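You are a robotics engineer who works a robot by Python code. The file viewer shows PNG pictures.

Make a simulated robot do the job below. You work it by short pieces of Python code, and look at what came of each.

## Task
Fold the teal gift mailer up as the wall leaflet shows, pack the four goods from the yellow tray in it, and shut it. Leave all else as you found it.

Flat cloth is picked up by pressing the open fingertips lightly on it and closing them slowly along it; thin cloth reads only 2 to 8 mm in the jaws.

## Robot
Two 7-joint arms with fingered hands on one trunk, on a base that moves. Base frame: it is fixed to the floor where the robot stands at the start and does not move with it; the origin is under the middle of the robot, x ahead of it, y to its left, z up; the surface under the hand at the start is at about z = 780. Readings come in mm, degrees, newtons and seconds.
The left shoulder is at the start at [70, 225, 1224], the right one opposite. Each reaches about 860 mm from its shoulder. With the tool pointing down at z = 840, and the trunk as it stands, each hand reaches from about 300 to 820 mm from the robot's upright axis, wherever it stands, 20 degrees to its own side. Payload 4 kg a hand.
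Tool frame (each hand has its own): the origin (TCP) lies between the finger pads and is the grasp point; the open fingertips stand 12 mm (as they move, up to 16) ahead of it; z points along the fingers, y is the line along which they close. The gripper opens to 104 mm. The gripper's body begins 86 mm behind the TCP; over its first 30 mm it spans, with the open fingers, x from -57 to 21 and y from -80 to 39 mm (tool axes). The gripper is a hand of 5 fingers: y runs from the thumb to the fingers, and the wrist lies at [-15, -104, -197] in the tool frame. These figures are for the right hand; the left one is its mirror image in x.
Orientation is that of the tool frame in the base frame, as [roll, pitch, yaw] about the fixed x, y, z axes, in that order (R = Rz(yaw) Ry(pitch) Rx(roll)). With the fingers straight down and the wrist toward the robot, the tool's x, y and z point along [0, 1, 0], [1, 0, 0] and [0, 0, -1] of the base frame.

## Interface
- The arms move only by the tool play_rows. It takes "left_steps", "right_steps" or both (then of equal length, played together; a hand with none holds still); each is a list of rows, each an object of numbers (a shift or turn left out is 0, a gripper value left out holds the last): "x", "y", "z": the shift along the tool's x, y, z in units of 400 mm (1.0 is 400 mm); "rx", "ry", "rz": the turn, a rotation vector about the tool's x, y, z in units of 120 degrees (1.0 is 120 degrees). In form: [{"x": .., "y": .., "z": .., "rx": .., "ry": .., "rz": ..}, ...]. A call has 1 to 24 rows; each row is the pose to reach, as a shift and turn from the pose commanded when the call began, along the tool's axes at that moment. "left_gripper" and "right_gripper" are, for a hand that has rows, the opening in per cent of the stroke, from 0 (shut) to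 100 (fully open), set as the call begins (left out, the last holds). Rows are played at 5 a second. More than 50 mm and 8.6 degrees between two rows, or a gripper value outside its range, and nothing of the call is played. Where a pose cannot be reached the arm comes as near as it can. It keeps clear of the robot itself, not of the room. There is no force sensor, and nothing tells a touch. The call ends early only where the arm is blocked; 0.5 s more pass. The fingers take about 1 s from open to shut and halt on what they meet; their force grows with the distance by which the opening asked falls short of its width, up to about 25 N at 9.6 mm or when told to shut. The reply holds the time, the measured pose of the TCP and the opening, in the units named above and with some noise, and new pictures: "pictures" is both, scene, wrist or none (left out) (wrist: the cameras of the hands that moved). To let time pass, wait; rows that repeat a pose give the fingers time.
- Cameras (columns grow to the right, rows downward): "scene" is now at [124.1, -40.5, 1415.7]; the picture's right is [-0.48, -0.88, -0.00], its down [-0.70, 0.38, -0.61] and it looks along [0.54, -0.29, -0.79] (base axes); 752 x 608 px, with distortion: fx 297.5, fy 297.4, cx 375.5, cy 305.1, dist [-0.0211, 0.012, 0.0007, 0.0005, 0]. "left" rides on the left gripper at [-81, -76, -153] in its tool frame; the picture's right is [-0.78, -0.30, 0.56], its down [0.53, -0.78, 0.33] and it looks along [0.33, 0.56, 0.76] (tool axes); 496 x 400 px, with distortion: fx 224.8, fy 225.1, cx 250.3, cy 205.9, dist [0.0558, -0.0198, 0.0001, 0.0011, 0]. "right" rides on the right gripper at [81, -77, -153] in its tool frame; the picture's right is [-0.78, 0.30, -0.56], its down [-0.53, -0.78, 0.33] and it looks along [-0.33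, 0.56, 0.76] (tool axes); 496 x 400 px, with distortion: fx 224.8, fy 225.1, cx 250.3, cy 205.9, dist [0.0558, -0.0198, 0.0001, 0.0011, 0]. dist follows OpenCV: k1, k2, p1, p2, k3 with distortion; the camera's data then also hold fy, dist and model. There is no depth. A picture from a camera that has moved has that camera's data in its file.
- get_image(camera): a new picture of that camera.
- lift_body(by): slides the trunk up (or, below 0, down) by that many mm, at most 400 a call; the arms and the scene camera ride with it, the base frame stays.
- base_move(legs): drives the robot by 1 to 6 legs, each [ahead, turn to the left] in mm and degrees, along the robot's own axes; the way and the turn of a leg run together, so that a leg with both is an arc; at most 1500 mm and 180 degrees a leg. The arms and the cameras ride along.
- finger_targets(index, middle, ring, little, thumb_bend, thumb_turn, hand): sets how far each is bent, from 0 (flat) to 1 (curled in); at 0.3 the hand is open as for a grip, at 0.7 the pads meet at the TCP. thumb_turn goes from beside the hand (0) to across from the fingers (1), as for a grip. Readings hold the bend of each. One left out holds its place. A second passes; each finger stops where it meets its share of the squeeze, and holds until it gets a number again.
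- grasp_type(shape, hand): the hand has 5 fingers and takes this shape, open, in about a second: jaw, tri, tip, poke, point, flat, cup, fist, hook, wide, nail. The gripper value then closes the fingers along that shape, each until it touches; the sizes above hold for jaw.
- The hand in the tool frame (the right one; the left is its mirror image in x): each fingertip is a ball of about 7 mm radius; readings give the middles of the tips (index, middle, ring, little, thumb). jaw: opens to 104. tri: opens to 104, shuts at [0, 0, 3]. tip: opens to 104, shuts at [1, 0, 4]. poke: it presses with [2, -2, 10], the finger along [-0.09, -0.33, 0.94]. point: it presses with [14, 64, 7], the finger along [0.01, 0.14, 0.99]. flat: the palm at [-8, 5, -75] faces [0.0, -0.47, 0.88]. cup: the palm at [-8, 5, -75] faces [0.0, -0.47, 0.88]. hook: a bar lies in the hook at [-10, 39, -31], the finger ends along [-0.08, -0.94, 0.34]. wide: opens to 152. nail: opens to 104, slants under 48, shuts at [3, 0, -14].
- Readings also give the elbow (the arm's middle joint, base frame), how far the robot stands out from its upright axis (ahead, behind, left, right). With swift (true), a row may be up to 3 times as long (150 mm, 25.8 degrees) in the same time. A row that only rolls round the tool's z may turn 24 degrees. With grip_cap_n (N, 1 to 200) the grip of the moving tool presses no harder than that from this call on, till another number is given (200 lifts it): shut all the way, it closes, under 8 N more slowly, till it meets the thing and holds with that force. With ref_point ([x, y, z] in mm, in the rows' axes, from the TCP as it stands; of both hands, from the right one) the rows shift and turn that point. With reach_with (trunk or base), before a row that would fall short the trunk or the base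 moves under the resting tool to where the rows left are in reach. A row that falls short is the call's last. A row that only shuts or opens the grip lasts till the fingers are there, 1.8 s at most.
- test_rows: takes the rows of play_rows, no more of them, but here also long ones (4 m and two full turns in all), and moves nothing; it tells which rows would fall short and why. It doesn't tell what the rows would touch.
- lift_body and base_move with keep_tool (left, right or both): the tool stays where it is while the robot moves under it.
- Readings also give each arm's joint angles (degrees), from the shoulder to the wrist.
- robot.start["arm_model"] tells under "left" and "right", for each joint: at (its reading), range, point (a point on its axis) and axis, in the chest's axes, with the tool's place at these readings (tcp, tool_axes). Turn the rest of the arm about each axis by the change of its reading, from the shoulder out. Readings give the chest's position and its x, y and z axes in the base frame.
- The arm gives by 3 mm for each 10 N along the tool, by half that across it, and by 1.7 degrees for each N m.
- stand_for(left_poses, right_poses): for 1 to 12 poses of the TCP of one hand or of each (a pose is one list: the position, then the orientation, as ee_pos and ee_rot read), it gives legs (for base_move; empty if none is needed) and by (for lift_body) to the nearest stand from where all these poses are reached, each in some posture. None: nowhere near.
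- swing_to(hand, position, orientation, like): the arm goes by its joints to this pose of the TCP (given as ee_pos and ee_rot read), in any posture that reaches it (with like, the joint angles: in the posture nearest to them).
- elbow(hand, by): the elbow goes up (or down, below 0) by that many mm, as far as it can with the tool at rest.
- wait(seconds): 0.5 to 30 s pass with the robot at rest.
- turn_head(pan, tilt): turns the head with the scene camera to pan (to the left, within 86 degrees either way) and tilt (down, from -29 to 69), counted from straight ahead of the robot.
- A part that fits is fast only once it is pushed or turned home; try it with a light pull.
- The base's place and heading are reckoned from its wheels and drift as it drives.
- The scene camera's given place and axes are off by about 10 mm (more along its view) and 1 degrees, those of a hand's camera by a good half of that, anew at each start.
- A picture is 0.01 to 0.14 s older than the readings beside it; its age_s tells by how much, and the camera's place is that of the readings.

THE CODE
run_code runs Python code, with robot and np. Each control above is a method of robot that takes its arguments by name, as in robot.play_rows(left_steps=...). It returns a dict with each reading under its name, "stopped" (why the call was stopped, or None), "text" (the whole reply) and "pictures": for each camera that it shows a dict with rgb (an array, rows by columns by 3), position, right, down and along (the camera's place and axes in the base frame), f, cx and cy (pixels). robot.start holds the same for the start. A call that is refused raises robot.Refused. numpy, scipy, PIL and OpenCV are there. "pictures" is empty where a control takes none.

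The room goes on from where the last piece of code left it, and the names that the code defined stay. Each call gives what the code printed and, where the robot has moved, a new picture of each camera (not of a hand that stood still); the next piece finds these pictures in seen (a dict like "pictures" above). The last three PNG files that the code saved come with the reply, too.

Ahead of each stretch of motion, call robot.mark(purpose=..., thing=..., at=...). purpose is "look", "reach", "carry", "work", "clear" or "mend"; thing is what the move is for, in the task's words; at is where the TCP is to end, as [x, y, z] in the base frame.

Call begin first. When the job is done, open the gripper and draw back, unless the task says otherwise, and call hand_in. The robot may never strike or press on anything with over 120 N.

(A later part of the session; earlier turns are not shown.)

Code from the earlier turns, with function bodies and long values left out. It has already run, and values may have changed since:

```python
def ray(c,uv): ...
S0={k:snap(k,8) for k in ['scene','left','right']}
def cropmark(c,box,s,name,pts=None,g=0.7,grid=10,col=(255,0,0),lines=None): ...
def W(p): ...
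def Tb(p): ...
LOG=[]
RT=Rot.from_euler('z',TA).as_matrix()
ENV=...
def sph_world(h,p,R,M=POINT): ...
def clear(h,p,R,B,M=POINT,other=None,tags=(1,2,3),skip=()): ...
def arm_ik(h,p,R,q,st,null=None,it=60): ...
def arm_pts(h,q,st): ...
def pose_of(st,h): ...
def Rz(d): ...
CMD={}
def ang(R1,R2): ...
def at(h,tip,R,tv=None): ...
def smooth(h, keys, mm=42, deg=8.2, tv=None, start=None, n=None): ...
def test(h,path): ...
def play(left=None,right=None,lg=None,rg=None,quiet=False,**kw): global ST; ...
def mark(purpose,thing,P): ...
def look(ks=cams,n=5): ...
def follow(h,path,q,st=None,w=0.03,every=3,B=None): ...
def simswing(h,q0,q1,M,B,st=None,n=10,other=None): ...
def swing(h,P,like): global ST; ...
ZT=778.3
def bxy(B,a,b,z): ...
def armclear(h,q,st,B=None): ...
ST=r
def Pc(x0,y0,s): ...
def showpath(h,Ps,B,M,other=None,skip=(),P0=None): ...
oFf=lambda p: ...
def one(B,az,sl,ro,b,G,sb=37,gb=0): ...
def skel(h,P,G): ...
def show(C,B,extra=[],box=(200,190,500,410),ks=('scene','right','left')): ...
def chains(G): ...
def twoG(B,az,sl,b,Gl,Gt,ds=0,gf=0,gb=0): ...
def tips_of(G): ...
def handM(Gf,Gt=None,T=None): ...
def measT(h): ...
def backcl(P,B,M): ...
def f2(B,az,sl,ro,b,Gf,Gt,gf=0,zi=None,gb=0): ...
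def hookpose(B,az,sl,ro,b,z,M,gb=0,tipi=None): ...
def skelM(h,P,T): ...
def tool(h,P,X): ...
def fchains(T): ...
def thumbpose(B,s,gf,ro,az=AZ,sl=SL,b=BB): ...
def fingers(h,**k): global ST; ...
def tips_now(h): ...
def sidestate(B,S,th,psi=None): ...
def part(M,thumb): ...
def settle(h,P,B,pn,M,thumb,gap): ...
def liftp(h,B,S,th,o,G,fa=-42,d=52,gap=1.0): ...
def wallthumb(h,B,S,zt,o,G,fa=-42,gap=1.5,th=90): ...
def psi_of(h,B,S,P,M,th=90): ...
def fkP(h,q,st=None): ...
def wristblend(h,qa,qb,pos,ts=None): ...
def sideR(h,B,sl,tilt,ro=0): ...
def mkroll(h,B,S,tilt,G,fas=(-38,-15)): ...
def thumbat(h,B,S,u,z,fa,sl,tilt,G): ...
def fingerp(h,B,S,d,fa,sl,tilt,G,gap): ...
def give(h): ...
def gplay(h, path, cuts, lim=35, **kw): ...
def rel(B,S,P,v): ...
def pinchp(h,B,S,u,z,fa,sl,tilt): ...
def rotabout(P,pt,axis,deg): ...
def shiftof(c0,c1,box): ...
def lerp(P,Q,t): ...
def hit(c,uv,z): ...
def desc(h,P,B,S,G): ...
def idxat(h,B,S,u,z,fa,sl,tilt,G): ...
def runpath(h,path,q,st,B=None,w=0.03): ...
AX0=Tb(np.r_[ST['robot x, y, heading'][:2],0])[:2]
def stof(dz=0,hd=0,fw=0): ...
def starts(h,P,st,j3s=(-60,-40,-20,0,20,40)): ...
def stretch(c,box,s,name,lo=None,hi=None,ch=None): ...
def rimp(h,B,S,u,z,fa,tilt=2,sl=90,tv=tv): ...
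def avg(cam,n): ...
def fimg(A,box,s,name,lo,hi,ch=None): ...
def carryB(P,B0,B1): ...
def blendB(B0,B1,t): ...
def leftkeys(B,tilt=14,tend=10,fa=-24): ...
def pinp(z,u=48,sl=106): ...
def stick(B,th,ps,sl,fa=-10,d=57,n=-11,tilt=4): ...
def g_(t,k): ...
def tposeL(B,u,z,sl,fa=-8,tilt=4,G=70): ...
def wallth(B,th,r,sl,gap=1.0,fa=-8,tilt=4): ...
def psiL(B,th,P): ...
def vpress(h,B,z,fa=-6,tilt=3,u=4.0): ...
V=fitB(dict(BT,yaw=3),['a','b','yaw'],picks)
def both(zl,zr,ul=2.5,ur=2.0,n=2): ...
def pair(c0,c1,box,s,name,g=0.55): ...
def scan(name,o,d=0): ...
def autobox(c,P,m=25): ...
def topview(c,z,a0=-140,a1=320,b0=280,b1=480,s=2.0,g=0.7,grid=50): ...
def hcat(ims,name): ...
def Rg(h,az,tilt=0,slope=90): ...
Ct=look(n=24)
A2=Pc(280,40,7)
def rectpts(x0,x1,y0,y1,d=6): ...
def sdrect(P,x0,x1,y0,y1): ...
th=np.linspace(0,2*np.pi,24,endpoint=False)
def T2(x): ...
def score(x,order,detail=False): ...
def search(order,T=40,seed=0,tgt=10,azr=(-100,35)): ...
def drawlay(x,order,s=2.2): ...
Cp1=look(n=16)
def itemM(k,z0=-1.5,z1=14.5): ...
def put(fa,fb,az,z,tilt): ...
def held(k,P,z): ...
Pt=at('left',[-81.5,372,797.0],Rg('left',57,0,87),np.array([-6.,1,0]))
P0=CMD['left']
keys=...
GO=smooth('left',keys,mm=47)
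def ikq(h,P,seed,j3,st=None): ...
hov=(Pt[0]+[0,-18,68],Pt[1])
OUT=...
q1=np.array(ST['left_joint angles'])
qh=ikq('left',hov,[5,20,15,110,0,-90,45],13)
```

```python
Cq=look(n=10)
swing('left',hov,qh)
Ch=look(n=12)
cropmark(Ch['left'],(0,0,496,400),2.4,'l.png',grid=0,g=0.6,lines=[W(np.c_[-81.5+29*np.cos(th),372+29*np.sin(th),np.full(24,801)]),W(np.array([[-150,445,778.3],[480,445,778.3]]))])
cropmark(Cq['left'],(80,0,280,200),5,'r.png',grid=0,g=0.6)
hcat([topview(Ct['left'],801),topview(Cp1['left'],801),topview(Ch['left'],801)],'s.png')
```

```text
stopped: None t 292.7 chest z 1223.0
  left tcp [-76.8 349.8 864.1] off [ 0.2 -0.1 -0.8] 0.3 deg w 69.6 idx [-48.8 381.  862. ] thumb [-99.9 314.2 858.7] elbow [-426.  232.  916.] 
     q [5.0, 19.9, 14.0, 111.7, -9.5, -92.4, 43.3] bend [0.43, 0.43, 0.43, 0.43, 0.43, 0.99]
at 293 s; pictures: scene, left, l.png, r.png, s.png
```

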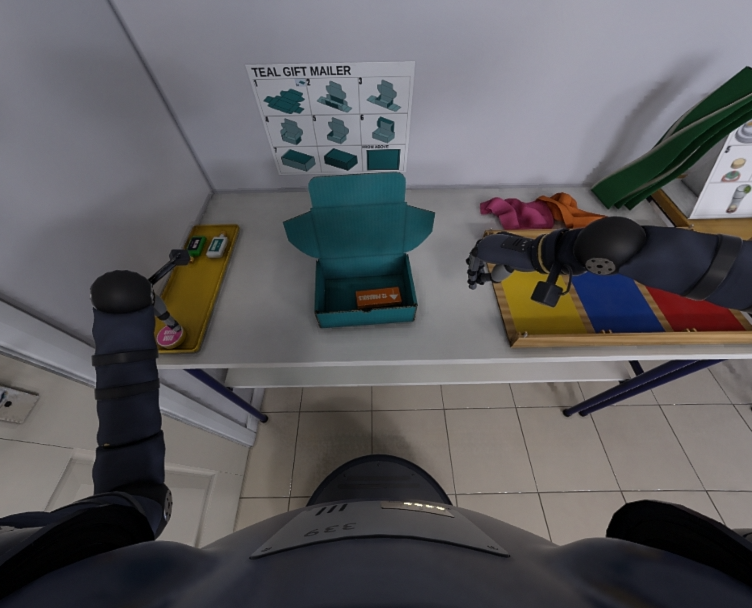

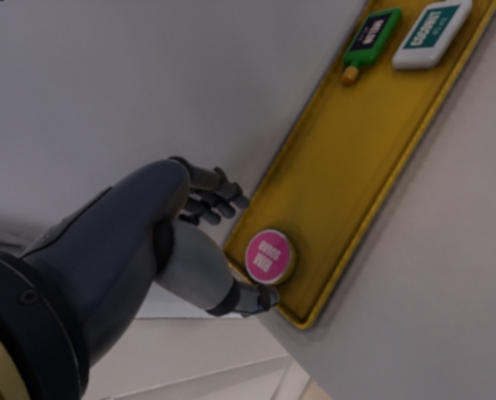

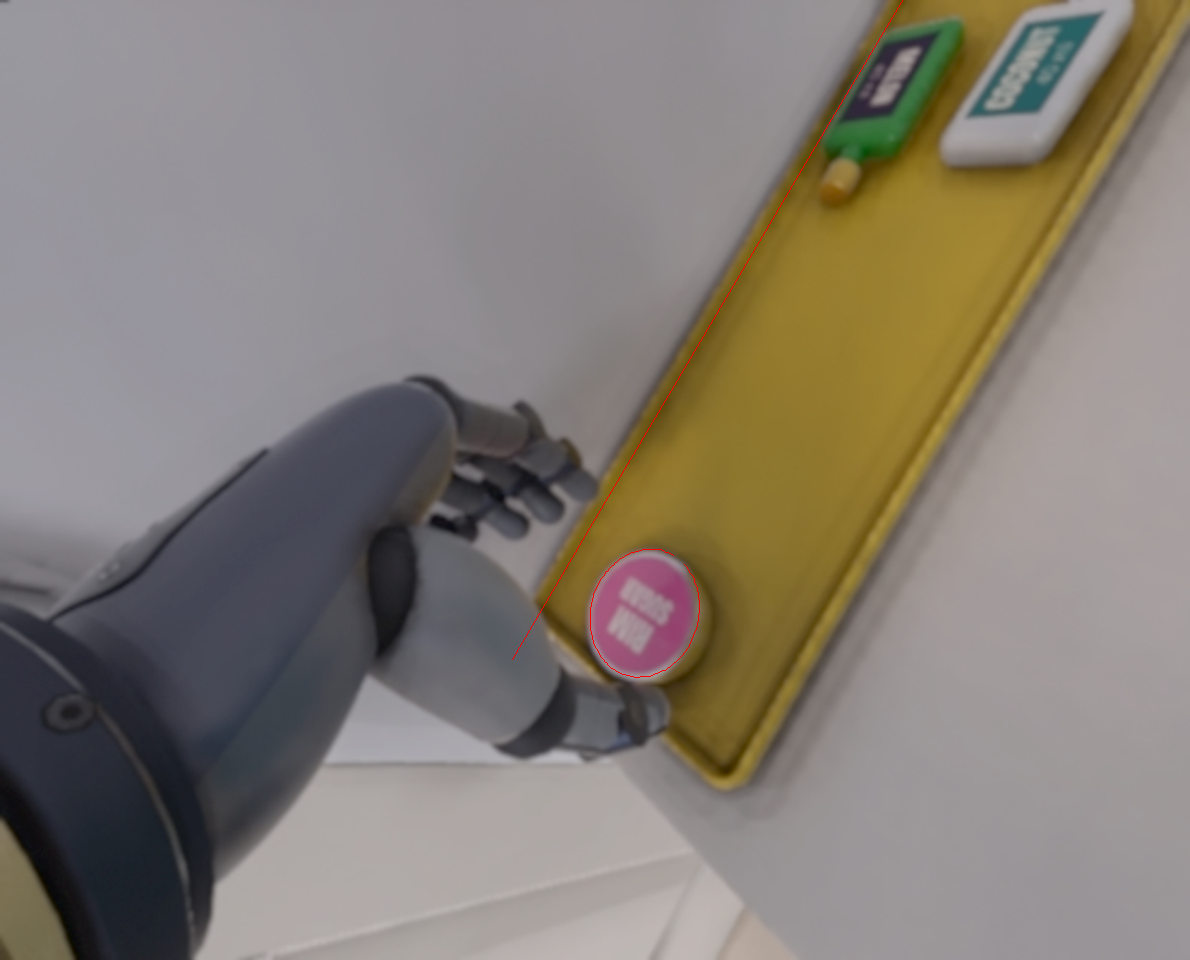

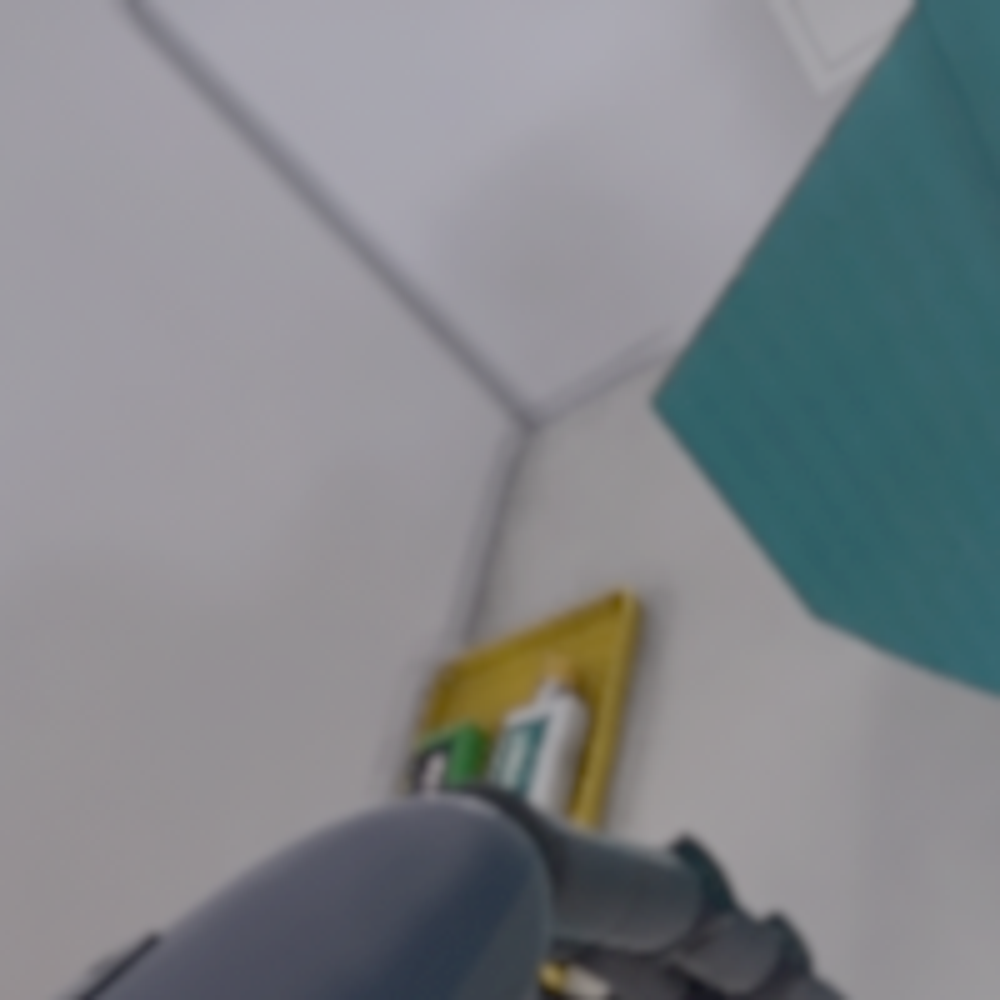

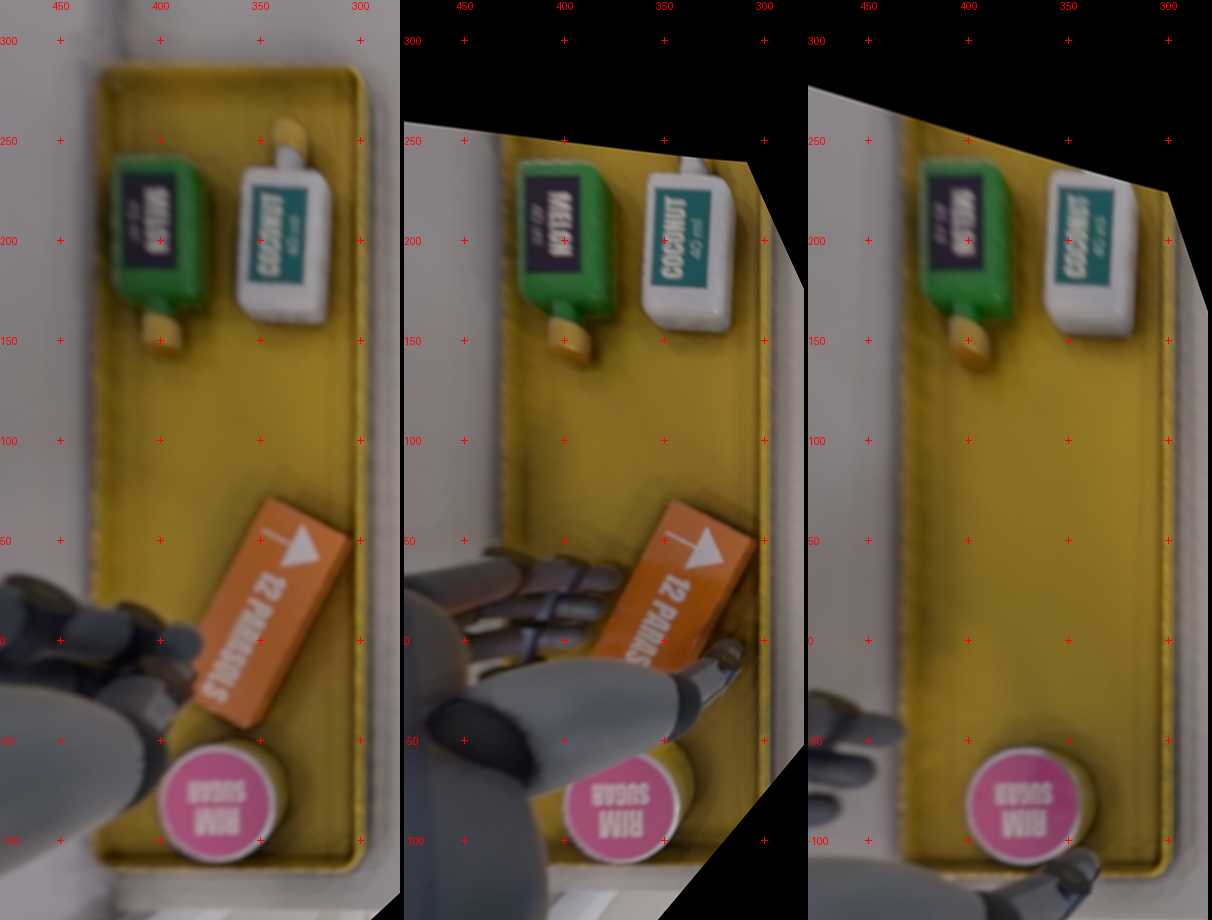

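```python
Pt=at('left',[-82,372,797.0],Rg('left',57,0,87),np.array([-6.,1,0]))
DN=[(Pt[0]+[0,-8,46],Pt[1]),(Pt[0]+[0,-1,24],Pt[1]),(Pt[0]+[0,0,8],Pt[1]),Pt]
play(left=DN); print(give('left'),ST['left_fingertips'])
if give('left')<12:
    play(left=[Pt],lg=30); print(ST['left_fingertips'])
C=look()
cropmark(C['left'],(100,100,420,400),3,'l.png',grid=0,g=0.6)
```

```text
stopped: None t 293.9 chest z 1223.0
  left tcp [-76.5 367.8 797.2] off [ 1.  -0.1  0.3] 0.3 deg w 69.9 idx [-48.5 399.  795.1] thumb [-99.5 332.2 791.8] elbow [-448.  224.  911.] 
     q [1.3, 18.5, 14.8, 102.5, -10.3, -79.7, 45.7] bend [0.43, 0.43, 0.43, 0.43, 0.43, 0.99]
6.878314725583115 [[-6.6, 41.2, 4.2], [10.7, 42.3, 4.1], [27.2, 42.3, -0.1], [41.4, 43.6, -13.0], [0.1, -42.6, 3.2]]
stopped: None t 294.9 chest z 1223.0
  left tcp [-76.7 368.  797. ] off [0.8 0.1 0.1] 0.3 deg w 47.1 idx [-53.5 392.2 794.5] thumb [-92.6 342.5 792.2] elbow [-448.  224.  911.] 
     q [1.3, 18.4, 14.8, 102.5, -10.3, -79.7, 45.7] bend [0.51, 0.48, 0.53, 0.54, 0.55, 1.0]
[[-6.3, 32.8, 4.2], [11.5, 36.2, 4.3], [28.3, 29.6, -0.1], [42.8, 30.0, -12.1], [-0.4, -30.2, 3.3]]
at 295 s; pictures: scene, left, l.png
```

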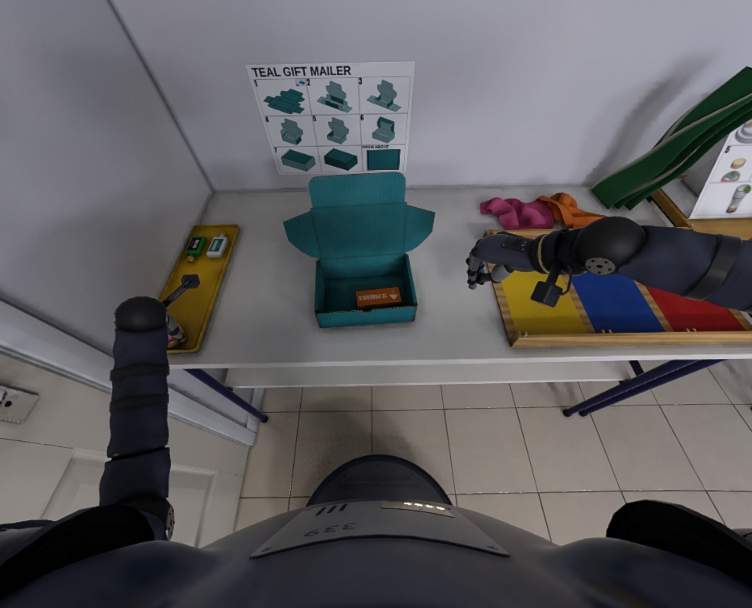

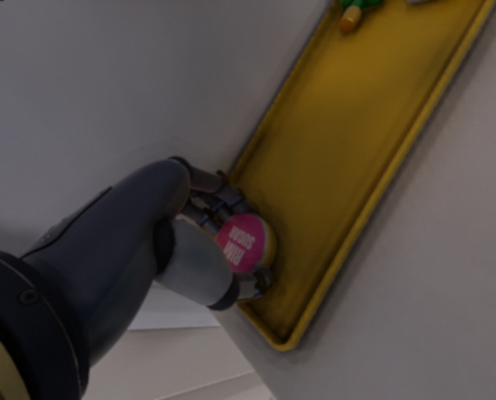

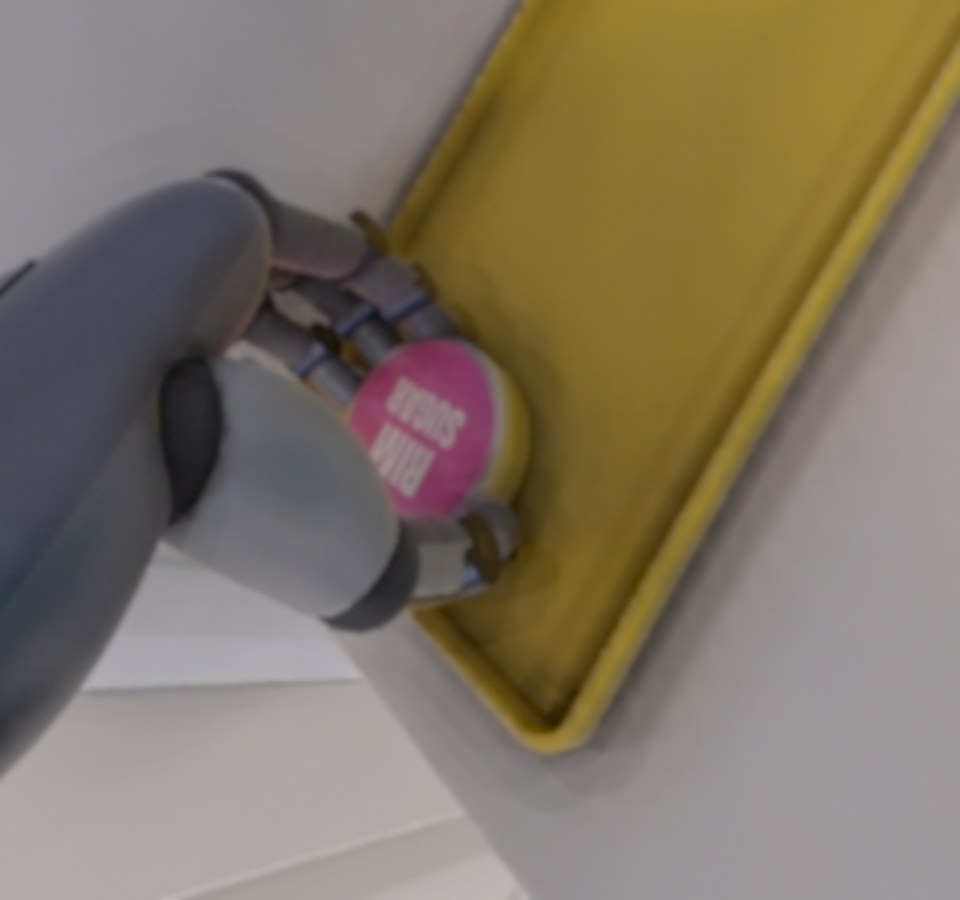

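```python
c=Cq['left']
def tobox(p,B=None):
    B=V if B is None else B; return (np.asarray(p)-bxy(B,0,0,0))@Rz(B['yaw'])
print('par left end',tobox(Tb(hit(c,(431,204),796))).round(1),tobox(Tb(hit(c,(447,249),796))).round(1))
print('front-left top',tobox(Tb(hit(c,(331,301),ZT+75))).round(1),'back-left top',tobox(Tb(hit(c,(317,148),ZT+76))).round(1))
Pp2=(bxy(V,-5,54,0)*[1,1,0]+[0,0,796.0],Rg('left',V['yaw']-25,0,87))
Mi=np.r_[handM(70),itemM('tin',-4,15)]
P0=CMD['left']; top=(Pp2[0]+[-2,2,88],Pp2[1])
CA=[(P0[0]+[0,-1,9],P0[1])]+smooth('left',[(P0[0]+[2,-8,30],P0[1]),(np.array([-65,300,875.]),lerp(P0,Pp2,0.18)[1]),(np.array([-40,170,912.]),lerp(P0,Pp2,0.58)[1]),(Pp2[0]+[-10,40,110],lerp(P0,Pp2,0.93)[1]),top],start=(P0[0]+[0,-1,9],P0[1]),mm=44)
DNp=[(Pp2[0]+[0,0,z],Pp2[1]) for z in (52,22,6,0)]
showpath('left',CA+DNp,V,Mi,other=sph_world('right',*CMD['right'],handM(14)))
q,_=follow('left',CA+DNp,np.array(ST['left_joint angles']),B=V,every=2)
print(test('left',CA+DNp))
```

```text
par left end [16.6 22.2 17.7] [-27.8  21.5  17.7]
front-left top [-75.5 112.5  75. ] back-left top [ 80.1 109.7  76. ]
   0 [-78. 367. 806.] d 9 0.0 [(3.4, 'trayN', 1), (7.0, 'tray', 1)]
   1 [-75. 356. 833.] d 29 1.3 [(22.6, 'wall', 1), (27.1, 'trayN', 1)]
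   2 [-69. 326. 861.] d 42 7.2 [(51.6, 'wall', 1), (53.6, 'trayR', 1)]
   3 [-63. 291. 879.] d 40 7.6 [(72.7, 'trayR', 1), (75.2, 'trayN', 1)]
   4 [-57. 259. 893.] d 35 7.8 [(88.3, 'trayR', 1), (94.7, 'trayN', 1)]
   5 [-51. 227. 904.] d 34 7.8 [(107.1, 'trayR', 1), (108.4, 'table', 1)]
   6 [-45. 194. 911.] d 35 7.8 [(115.3, 'table', 1), (129.1, 'trayR', 1)]
   7 [-37. 156. 912.] d 38 7.7 [(96.7, 'dustL', 1), (114.7, 'outL', 1)]
   8 [-27. 115. 911.] d 42 6.9 [(65.8, 'dustL', 1), (77.0, 'outL', 1)]
   9 [-17.  74. 910.] d 42 6.5 [(44.8, 'dustL', 1), (46.0, 'outL', 1)]
   10 [ -7.  34. 908.] d 42 6.6 [(34.4, 'inL', 1), (34.4, 'rimL', 1)]
   11 [  2.  -6. 901.] d 42 6.4 [(26.8, 'inL', 1), (26.8, 'rimL', 1)]
   12 [  6. -30. 884.] d 29 3.4 [(19.4, 'inL', 1), (19.4, 'rimL', 1)]
   13 [  8. -32. 848.] d 36 0.0 [(17.5, 'inL', 1), (18.2, 'rimL', 1)]
   14 [  8. -32. 818.] d 30 0.0 [(17.6, 'inL', 1), (18.7, 'back', 1)]
   15 [  8. -32. 802.] d 16 0.0 [(5.1, 'base', 1), (6.7, 'table', 1)]
   16 [  8. -32. 796.] d 6 0.0 [(-0.9, 'base', 1), (0.7, 'table', 1)]
   0 [  2.  19.  15. 104. -10. -81.  45.] err 0.0 elbow [-447.  225.  913.] (50, 'torso')
   2 [  4.  20.  12. 113.  -6. -89.  39.] err 0.0 elbow [-435.  230.  916.] (53, 'torso')
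   4 [  6.  20.   6. 120.  -0. -93.  31.] err 0.0 elbow [-423.  232.  918.] (55, 'torso')
   6 [  9.  22.  -1. 122.   7. -93.  26.] err 0.0 elbow [-405.  236.  923.] (59, 'torso')
   8 [ 15.  21. -11. 120.  11. -91.  22.] err 0.0 elbow [-378.  227.  928.] (59, 'torso')
   10 [ 21.  18. -22. 114.  14. -88.  19.] err 0.0 elbow [-342.  208.  935.] (57, 'torso')
   12 [ 25.  15. -30. 106.  17. -81.  16.] err 0.0 elbow [-321.  190.  940.] (54, 'torso')
   14 [ 22.  16. -33.  99.  15. -69.  17.] err 0.0 elbow [-341.  194.  932.] (51, 'torso')
   16 [ 21.  16. -34.  96.  14. -65.  17.] err 0.0 elbow [-345.  196.  931.] (52, 'torso')
every row is in reach
at 295 s; pictures: scene
```

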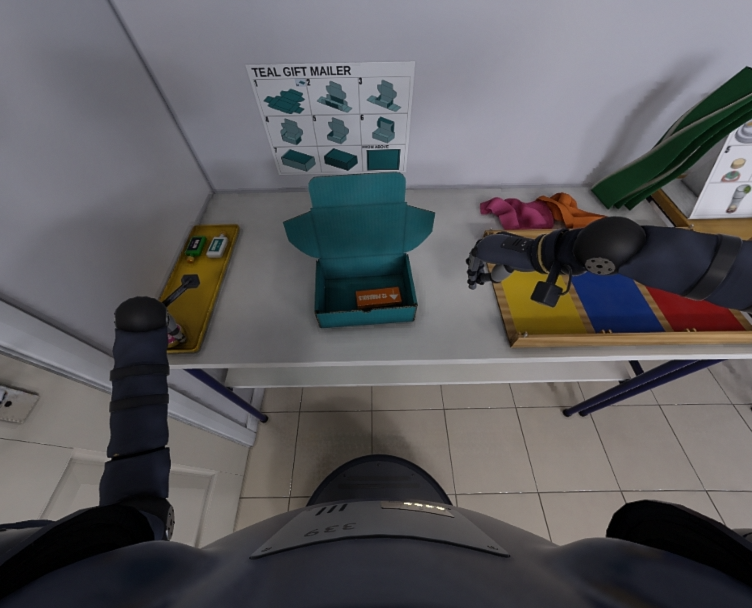

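```python
mark('carry','rim sugar tin (goods)',Pp2)
play(left=CA,lg=26)
print(ST['left_fingertips'])
C=look()
show(C,V,extra=[held('tin',pose_of(ST,'left'),4)],box=(230,150,530,400),ks=('left','right'))
```

```text
stopped: None t 298.6 chest z 1223.5
  left tcp [  7.8 -30.2 882.7] off [ 1.3 -0.4 -1.3] 0.2 deg w 46.8 idx [ 35.4 -46.1 880.8] thumb [-20.2 -19.6 877.6] elbow [-326.  177.  934.] 
     q [24.0, 12.5, -27.3, 105.7, 14.9, -81.2, 13.2] bend [0.51, 0.49, 0.53, 0.55, 0.55, 1.0]
[[-5.5, 31.2, 3.5], [12.2, 34.9, 4.0], [28.3, 29.6, -0.1], [42.8, 30.0, -12.1], [0.4, -30.2, 3.6]]
at 299 s; pictures: scene, left, r.png, l.png
```

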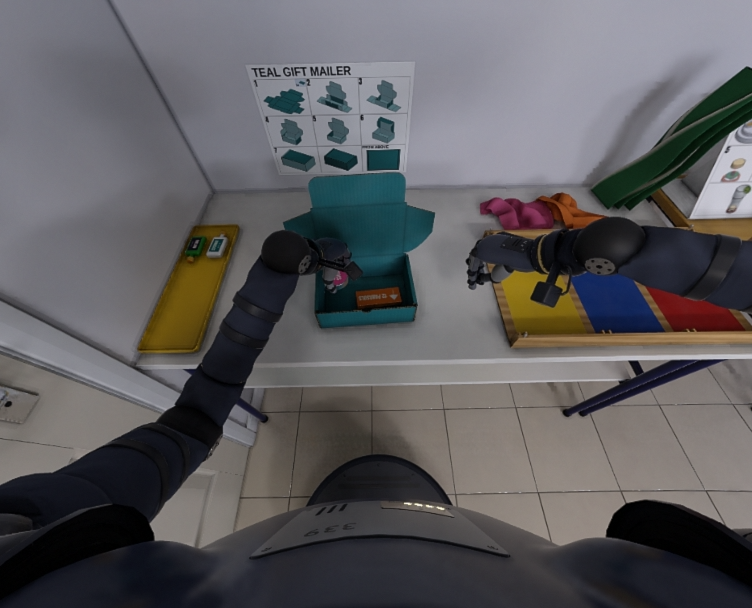

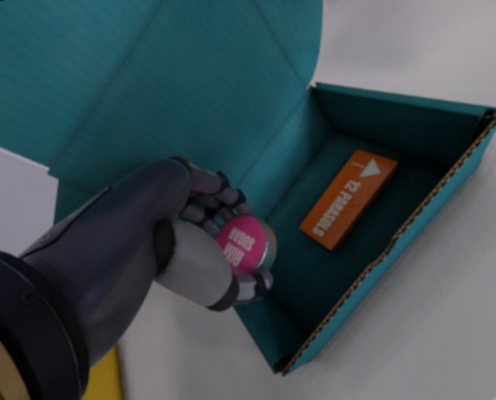

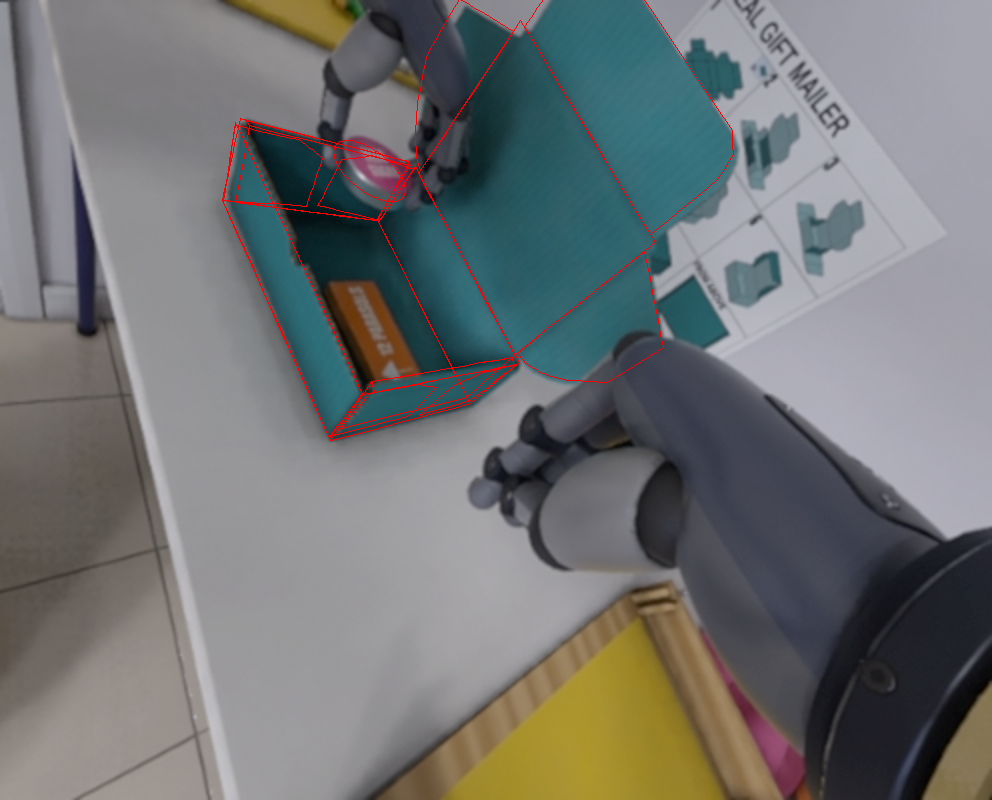

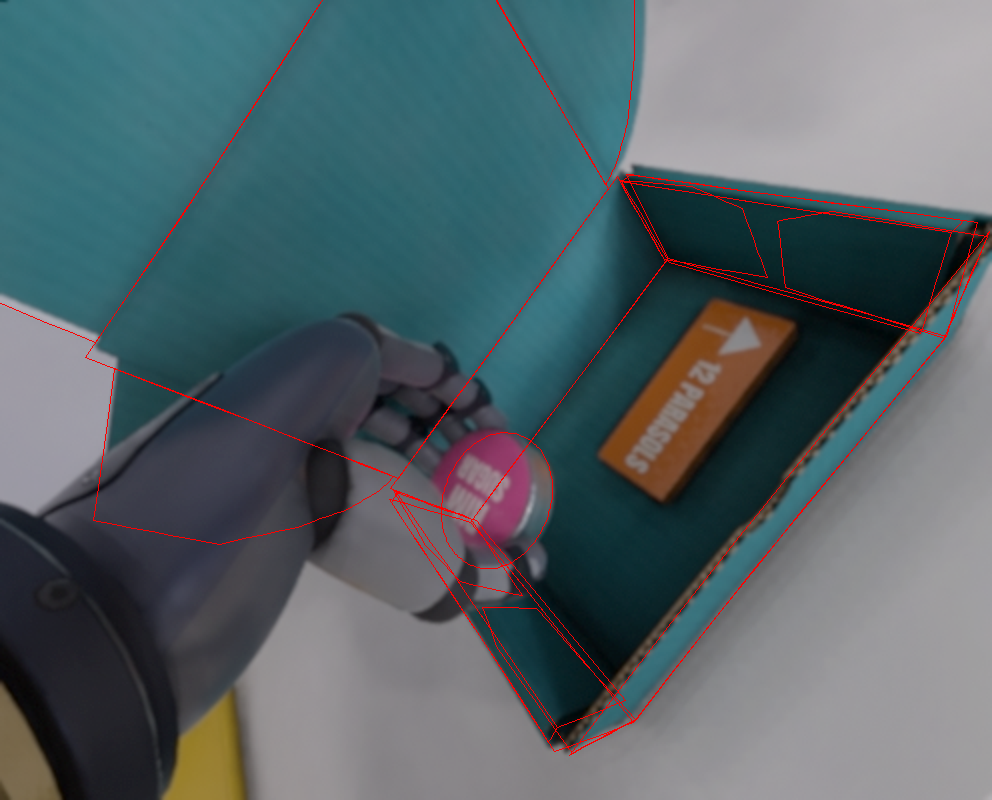

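```python
Ctin=C
play(left=DNp); print(give('left'))
mark('clear','rim sugar tin (goods)',(Pp2[0]+[0,0,90],Pp2[1]))
play(left=[CMD['left']],lg=44)
print(ST['left_fingertips'])
C=look()
show(C,V,extra=[held('tin',Pp2,-4)],box=(230,150,530,400),ks=('left','right'))
# wall corner from two cameras
def linepl(c,u1,u2):
    d1,d2=ray(c,np.array([u1],float))[0],ray(c,np.array([u2],float))[0]; n=np.cross(d1,d2); n/=np.linalg.norm(n); return n@RT,Tb(c['position'])
cropmark(Ct['scene'],(100,0,260,210),5,'s.png',grid=0)
```

```text
stopped: None t 299.7 chest z 1223.8
  left tcp [  9.  -29.1 796.2] off [0.5 2.7 0.2] 0.2 deg w 46.8 idx [ 36.5 -45.  794.3] thumb [-19.  -18.4 791.1] elbow [-358.  176.  923.] 
     q [18.5, 12.4, -29.0, 95.9, 12.2, -66.7, 12.0] bend [0.52, 0.49, 0.53, 0.55, 0.55, 1.0]
18.456084637571287
stopped: None t 300.8 chest z 1223.7
  left tcp [  9.1 -29.4 796.3] off [0.6 2.4 0.3] 0.2 deg w 71.2 idx [ 44.8 -49.9 793.8] thumb [-31.8 -14.2 791.5] elbow [-354.  177.  923.] 
     q [18.6, 12.4, -29.0, 95.8, 12.1, -66.8, 12.1] bend [0.44, 0.43, 0.44, 0.46, 0.42, 0.99]
[[-7.1, 40.4, 4.5], [11.1, 41.8, 4.0], [28.1, 41.1, 0.4], [42.5, 38.7, -11.1], [0.2, -43.8, 2.6]]
at 301 s; pictures: scene, left, r.png, l.png, s.png
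```

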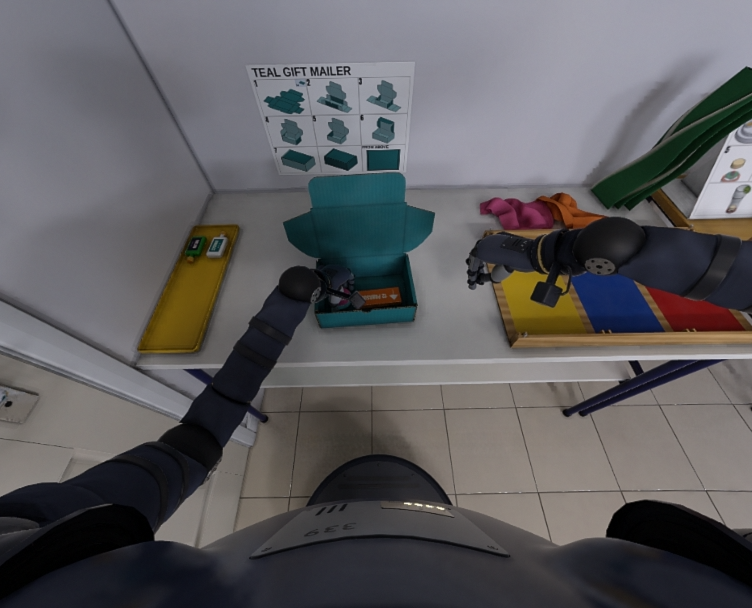

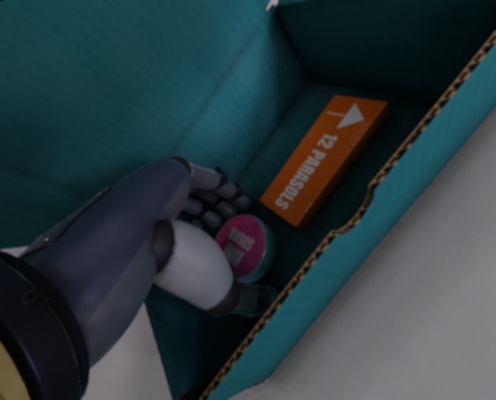

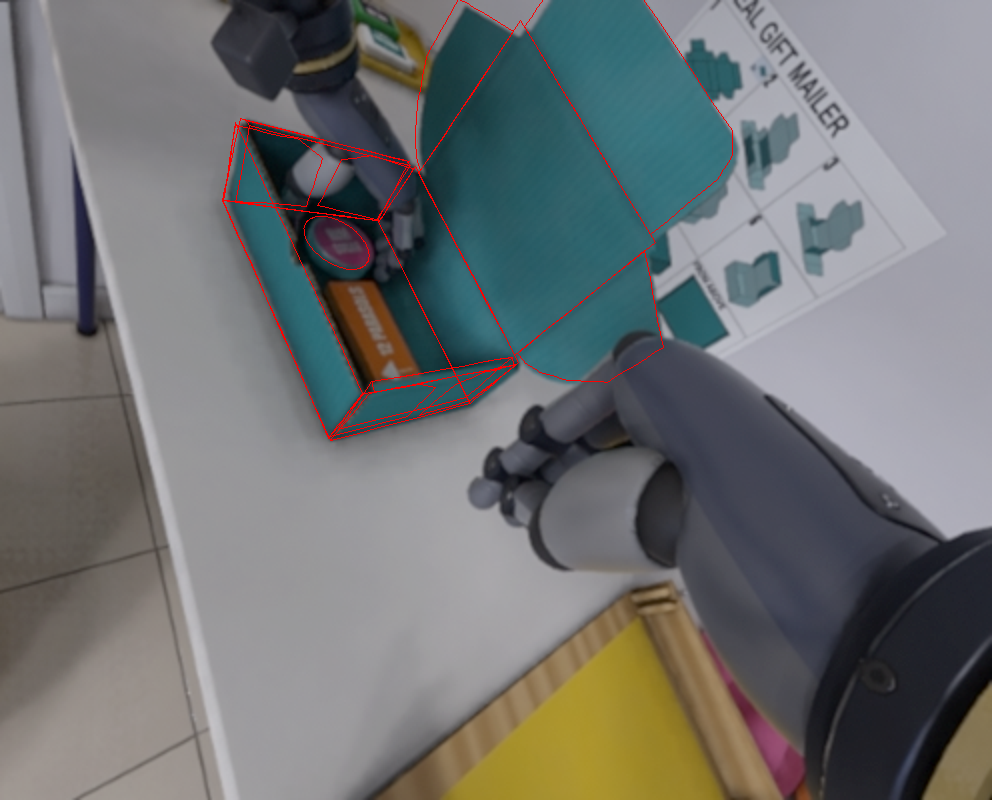

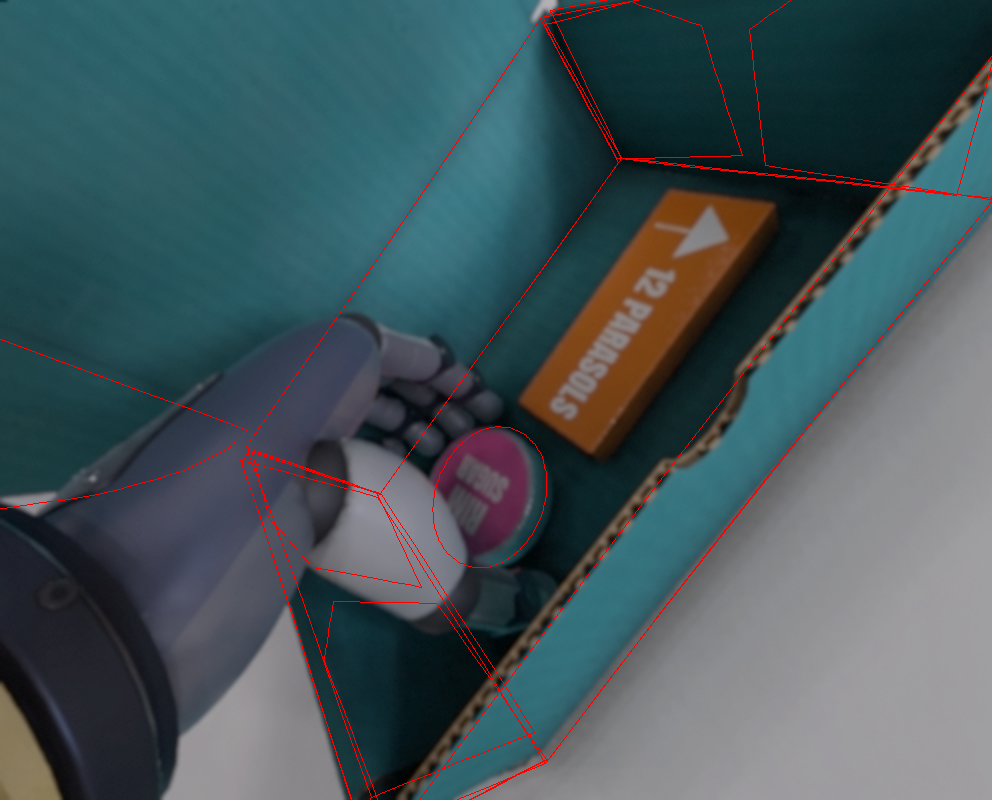

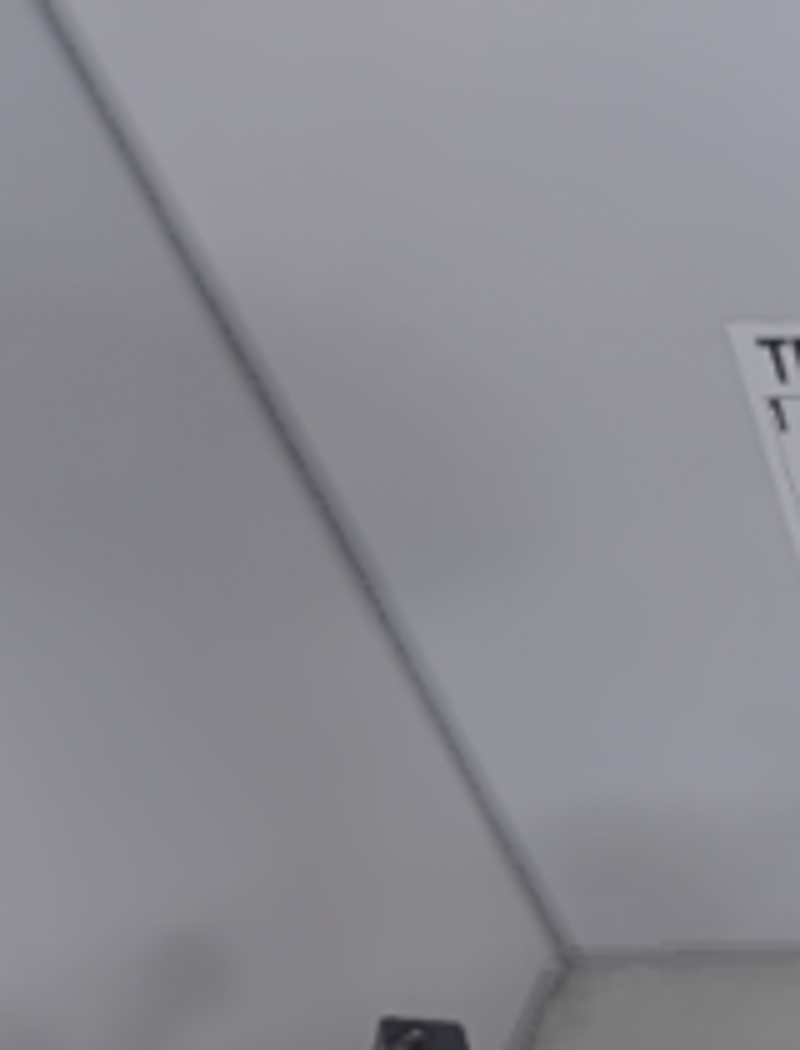

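```python
S=Pc(100,0,5); Q=Pc(80,0,5)
print(Tb(hit(Ct['scene'],S(570,966),ZT)).round(1),Tb(hit(Cq['left'],Q(532,425),ZT)).round(1))
print('edge',Tb(hit(Ct['scene'],S(522,1048),ZT)).round(1),Tb(hit(Cq['left'],Q(474,640),ZT)).round(1),Tb(hit(Ct['left'],A2(418,100),ZT)).round(1),Tb(hit(Ct['left'],A2(455,0),ZT)).round(1))
n1,o1=linepl(Ct['scene'],S(38,0),S(568,965)); n2,o2=linepl(Cq['left'],Q(128,0),Q(532,425))
print(n1,n2)
for z in (800,1000,1200): print(z,np.linalg.solve(np.array([n1[:2],n2[:2]]),[n1@o1-n1[2]*z,n2@o2-n2[2]*z]))
hcat([topview(c,778.3,a0=-200,a1=520,b0=380,b1=500,s=1.6) for c in (Ct['left'],Ct['scene'],Cq['left'],Ch['left'],S0['scene'],S0['left'])],'s.png')
```

```text
[472.1 432.5 778.3] [483.4 439.  778.3]
edge [387.4 440.1 778.3] [328.  439.4 778.3] [318.1 434.9 778.3] [345.7 439.8 778.3]
[-0.52  0.85 -0.  ] [-0.65  0.76  0.  ]
800 [490.32 444.79]
1000 [496.02 448.55]
1200 [501.72 452.32]
at 301 s; pictures: s.png
```

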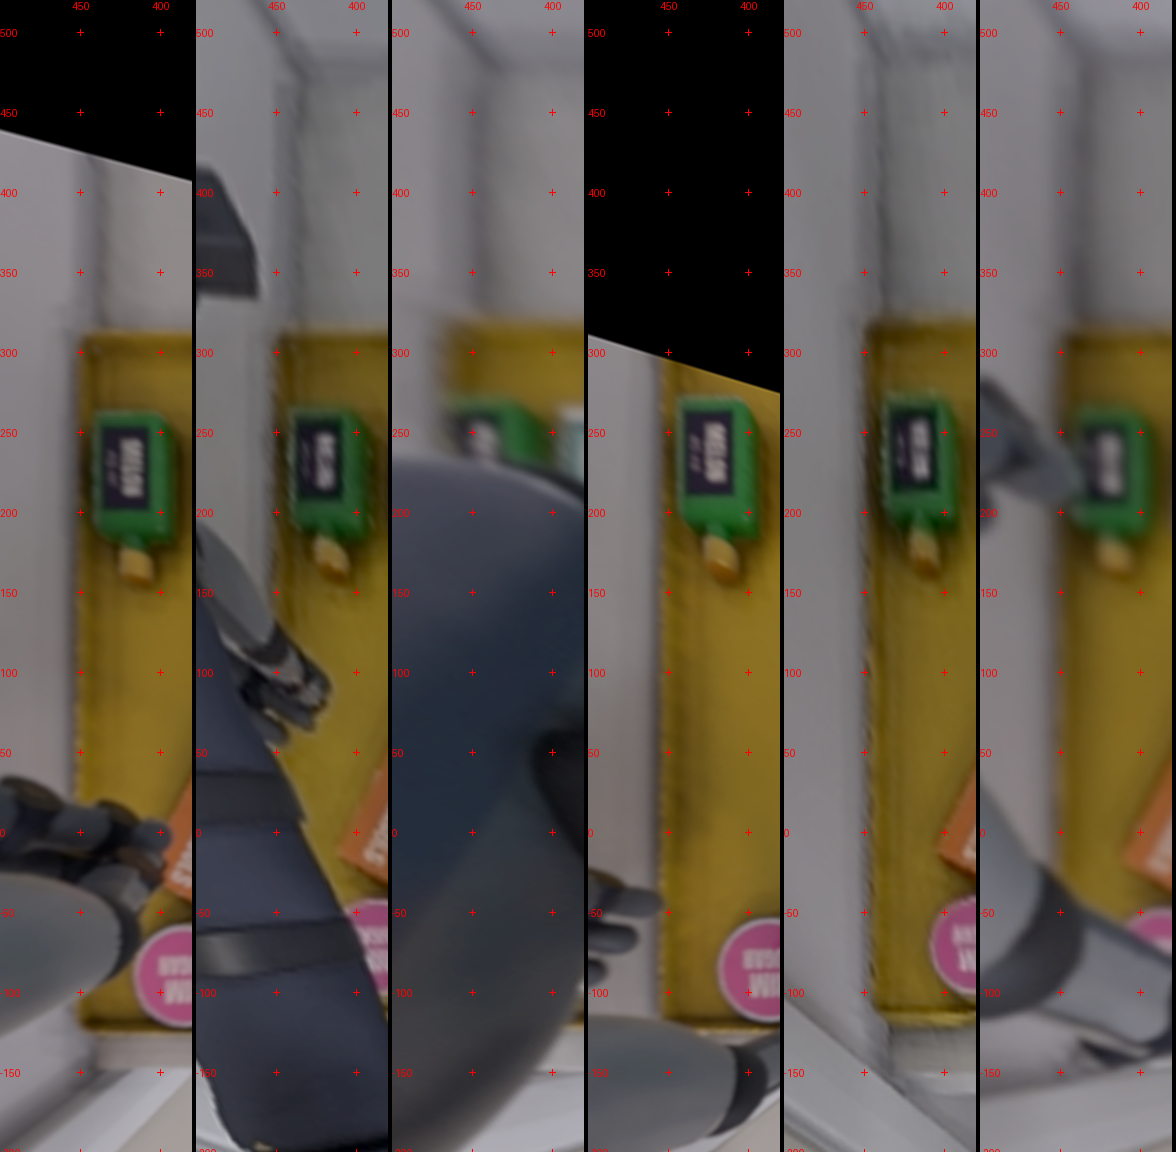

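```python
ENV['wall']=((-2000,442,0),(600,900,2500))
FW=115
Pw=(np.array([210,343,795.5]),Rg('left',87.3,-8))
hovW=(Pw[0]+[-4,-12,75],Pw[1]); hov0=(hovW[0]-[FW,0,0],hovW[1])
P0=CMD['left']
OUT=smooth('left',[(P0[0]+[0,0,45],P0[1]),(P0[0]+[-4,10,90],lerp(P0,Pw,0.03)[1]),(P0[0]+[-16,70,112],lerp(P0,Pw,0.17)[1]),(np.array([-8,110,908.]),lerp(P0,Pw,0.34)[1])],mm=47)
showpath('left',OUT,V,handM(81))
q1,_=follow('left',OUT,np.array(ST['left_joint angles']),B=V,every=3)
st1=stof(fw=FW)
for j3 in (-20,0):
    qh=ikq('left',hov0,[40,25,-20,60,10,-90,85],j3); print(qh.round(),arm_pts('left',qh,ST)[1].round(),armclear('left',qh,st1,V))
    simswing('left',q1,qh,handM(81),V)
    follow('left',smooth('left',[Pw],start=hovW),qh,st1,B=V,every=1)
for d in (0,60,FW): print(clear('right',CMD['right'][0]+[d,0,0],CMD['right'][1],V,M=handM(14),tags=(0,1,2,3)),armclear('right',np.array(ST['right_joint angles']),stof(fw=d),V))
```

```text
0 [  8. -32. 827.] d 31 0.0 [(16.9, 'lid', 1), (17.7, 'back', 1)]
   1 [  7. -28. 871.] d 44 1.9 [(21.9, 'lid', 1), (25.8, 'inL', 0)]
   2 [  0.  -7. 897.] d 34 6.2 [(29.7, 'lid', 1), (30.3, 'inL', 0)]
   3 [ -7.  27. 907.] d 37 7.7 [(35.7, 'dustL', 1), (37.6, 'lid', 1)]
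   4 [ -8.  59. 908.] d 31 7.7 [(35.0, 'dustL', 1), (49.0, 'outL', 0)]
   5 [ -8.  89. 908.] d 30 7.7 [(41.1, 'dustL', 1), (65.8, 'outL', 0)]
   6 [ -8. 110. 908.] d 21 5.4 [(50.2, 'dustL', 1), (79.7, 'outL', 0)]
   0 [ 20.  13. -29. 100.  13. -72.  13.] err 0.0 elbow [-345.  180.  927.] (45, 'torso')
   3 [ 22.  18. -24. 114.  10. -88.  27.] err 0.0 elbow [-340.  206.  936.] (56, 'torso')
   6 [ 18.  21. -18. 117.   4. -92.  40.] err 0.0 elbow [-361.  230.  935.] (62, 'torso')
[ 42.  27. -20.  67.  -4. -96.  91.] [-262.  255. 1014.] [(92, 'torso'), (115, 'dustL')]
  0.0 [ -8. 110. 908.] (50.2, 'dustL', 1) (111, 'handle')
  0.1 [  8. 127. 899.] (52.0, 'dustL', 1) (106, 'handle')
  0.2 [ 23. 146. 892.] (66.3, 'dustL', 1) (102, 'handle')
  0.3 [ 37. 166. 886.] (75.8, 'tuck', 3) (98, 'handle')
  0.4 [ 50. 187. 880.] (64.3, 'tuck', 3) (93, 'handle')
  0.5 [ 61. 210. 876.] (58.0, 'dustL', 3) (89, 'handle')
  0.6 [ 71. 233. 873.] (59.5, 'dustL', 3) (86, 'handle')
  0.7 [ 79. 257. 871.] (74.4, 'dustL', 3) (82, 'handle')
  0.8 [ 85. 281. 870.] (78.9, 'trayR', 1) (80, 'handle')
  0.9 [ 89. 306. 870.] (67.2, 'wall', 1) (77, 'handle')
  1.0 [ 91. 331. 870.] (43.3, 'wall', 1) (75, 'handle')
   0 [ 41.  26. -20.  64.  -5. -92.  92.] err 0.0 elbow [-149.  250. 1009.] (90, 'torso')
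   1 [ 40.  25. -20.  59.  -6. -88.  93.] err 0.0 elbow [-149.  245. 1006.] (88, 'torso')
   2 [ 40.  24. -20.  54.  -6. -83.  94.] err 0.0 elbow [-147.  240. 1004.] (86, 'torso')
[ 39.  15.  -0.  67. -24. -93.  78.] [-256.  197.  990.] [(72, 'torso'), (97, 'dustL')]
  0.0 [ -8. 110. 908.] (50.2, 'dustL', 1) (111, 'handle')
  0.1 [ 13. 136. 905.] (57.8, 'dustL', 1) (113, 'handle')
  0.2 [ 32. 162. 903.] (78.0, 'dustL', 2) (115, 'handle')
  0.3 [ 47. 188. 900.] (78.6, 'tuck', 3) (117, 'handle')
  0.4 [ 60. 213. 898.] (76.3, 'tuck', 3) (118, 'handle')
  0.5 [ 71. 237. 894.] (77.1, 'dustL', 3) (120, 'handle')
  0.6 [ 79. 260. 891.] (84.6, 'dustL', 3) (122, 'handle')
  0.7 [ 84. 281. 886.] (90.6, 'wall', 1) (125, 'dustL')
  0.8 [ 88. 300. 882.] (73.0, 'wall', 1) (124, 'dustL')
  0.9 [ 90. 317. 876.] (57.1, 'wall', 1) (125, 'dustL')
  1.0 [ 91. 331. 870.] (43.3, 'wall', 1) (126, 'dustL')
   0 [ 39.  14.   1.  64. -24. -89.  80.] err 0.0 elbow [-144.  194.  987.] (70, 'torso')
   1 [ 38.  14.   1.  59. -25. -85.  81.] err 0.0 elbow [-145.  193.  986.] (70, 'torso')
   2 [ 39.  14.   1.  54. -25. -80.  83.] err 0.0 elbow [-144.  192.  986.] (69, 'torso')
[(128.3, 'outR', 0), (129.2, 'rimR', 0), (129.4, 'front', 0)] [(144, 'torso'), (249, 'rackF')]
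[(97.7, 'dustR', 1), (128.4, 'outR', 0), (128.4, 'rimR', 0)] [(144, 'torso'), (249, 'rackF')]
[(54.6, 'dustR', 1), (103.4, 'lid', 1), (109.7, 'tuck', 1)] [(144, 'torso'), (233, 'dustR')]
at 301 s; pictures: none, as the robot has not moved
```

```python
qh=ikq('left',hov0,[40,25,-20,60,10,-90,85],-12)
mark('reach','white coconut bottle (goods)',Pw)
play(left=OUT)
swing('left',hov0,qh)
r=robot.base_move(legs=[[FW,0]]); ST=r; LOG.append(r['text'])
print(r['stopped'],r['robot x, y, heading'])
for h in ('left','right'):
    Pm=pose_of(r,h); print(h,Pm[0].round(1),(Pm[0]-CMD[h][0]).round(1),ang(Pm[1],CMD[h][1]))
ax=Tb(np.r_[r['robot x, y, heading'][:2],0])[:2]; print(ax,ax-AX0)
```

```text
stopped: None t 302.7 chest z 1223.7
  left tcp [ -7.4 110.9 907.9] off [ 0.6  0.9 -0.1] 0.3 deg w 67.8 idx [ 34.2 116.7 906.8] thumb [-46.6  99.1 901.6] elbow [-367.  199.  925.] 
     q [16.4, 15.8, -12.9, 116.5, 0.7, -92.3, 33.0] bend [0.44, 0.44, 0.44, 0.44, 0.44, 0.99]
stopped: None t 305.0 chest z 1223.5
  left tcp [ 90.6 331.6 870.1] off [-0.4  0.6 -0.4] 0.1 deg w 67.8 idx [ 99.  372.6 867. ] thumb [ 89.2 290.4 866.4] elbow [-262.  228. 1001.] 
     q [40.1, 21.1, -10.1, 67.2, -13.5, -94.9, 84.6] bend [0.44, 0.44, 0.44, 0.44, 0.44, 0.99]
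None [109.8, -213.2, -23.2]
left [207.1 328.6 868.4] [116.1  -2.4  -2.1] 0.2376931302906726
right [  46.2 -306.4  954.1] [116.2  -1.4  -0.9] 0.3504363701714961
[-430.86 -109.45] [118.28  -2.93]
at 307 s; pictures: scene, right, left
```

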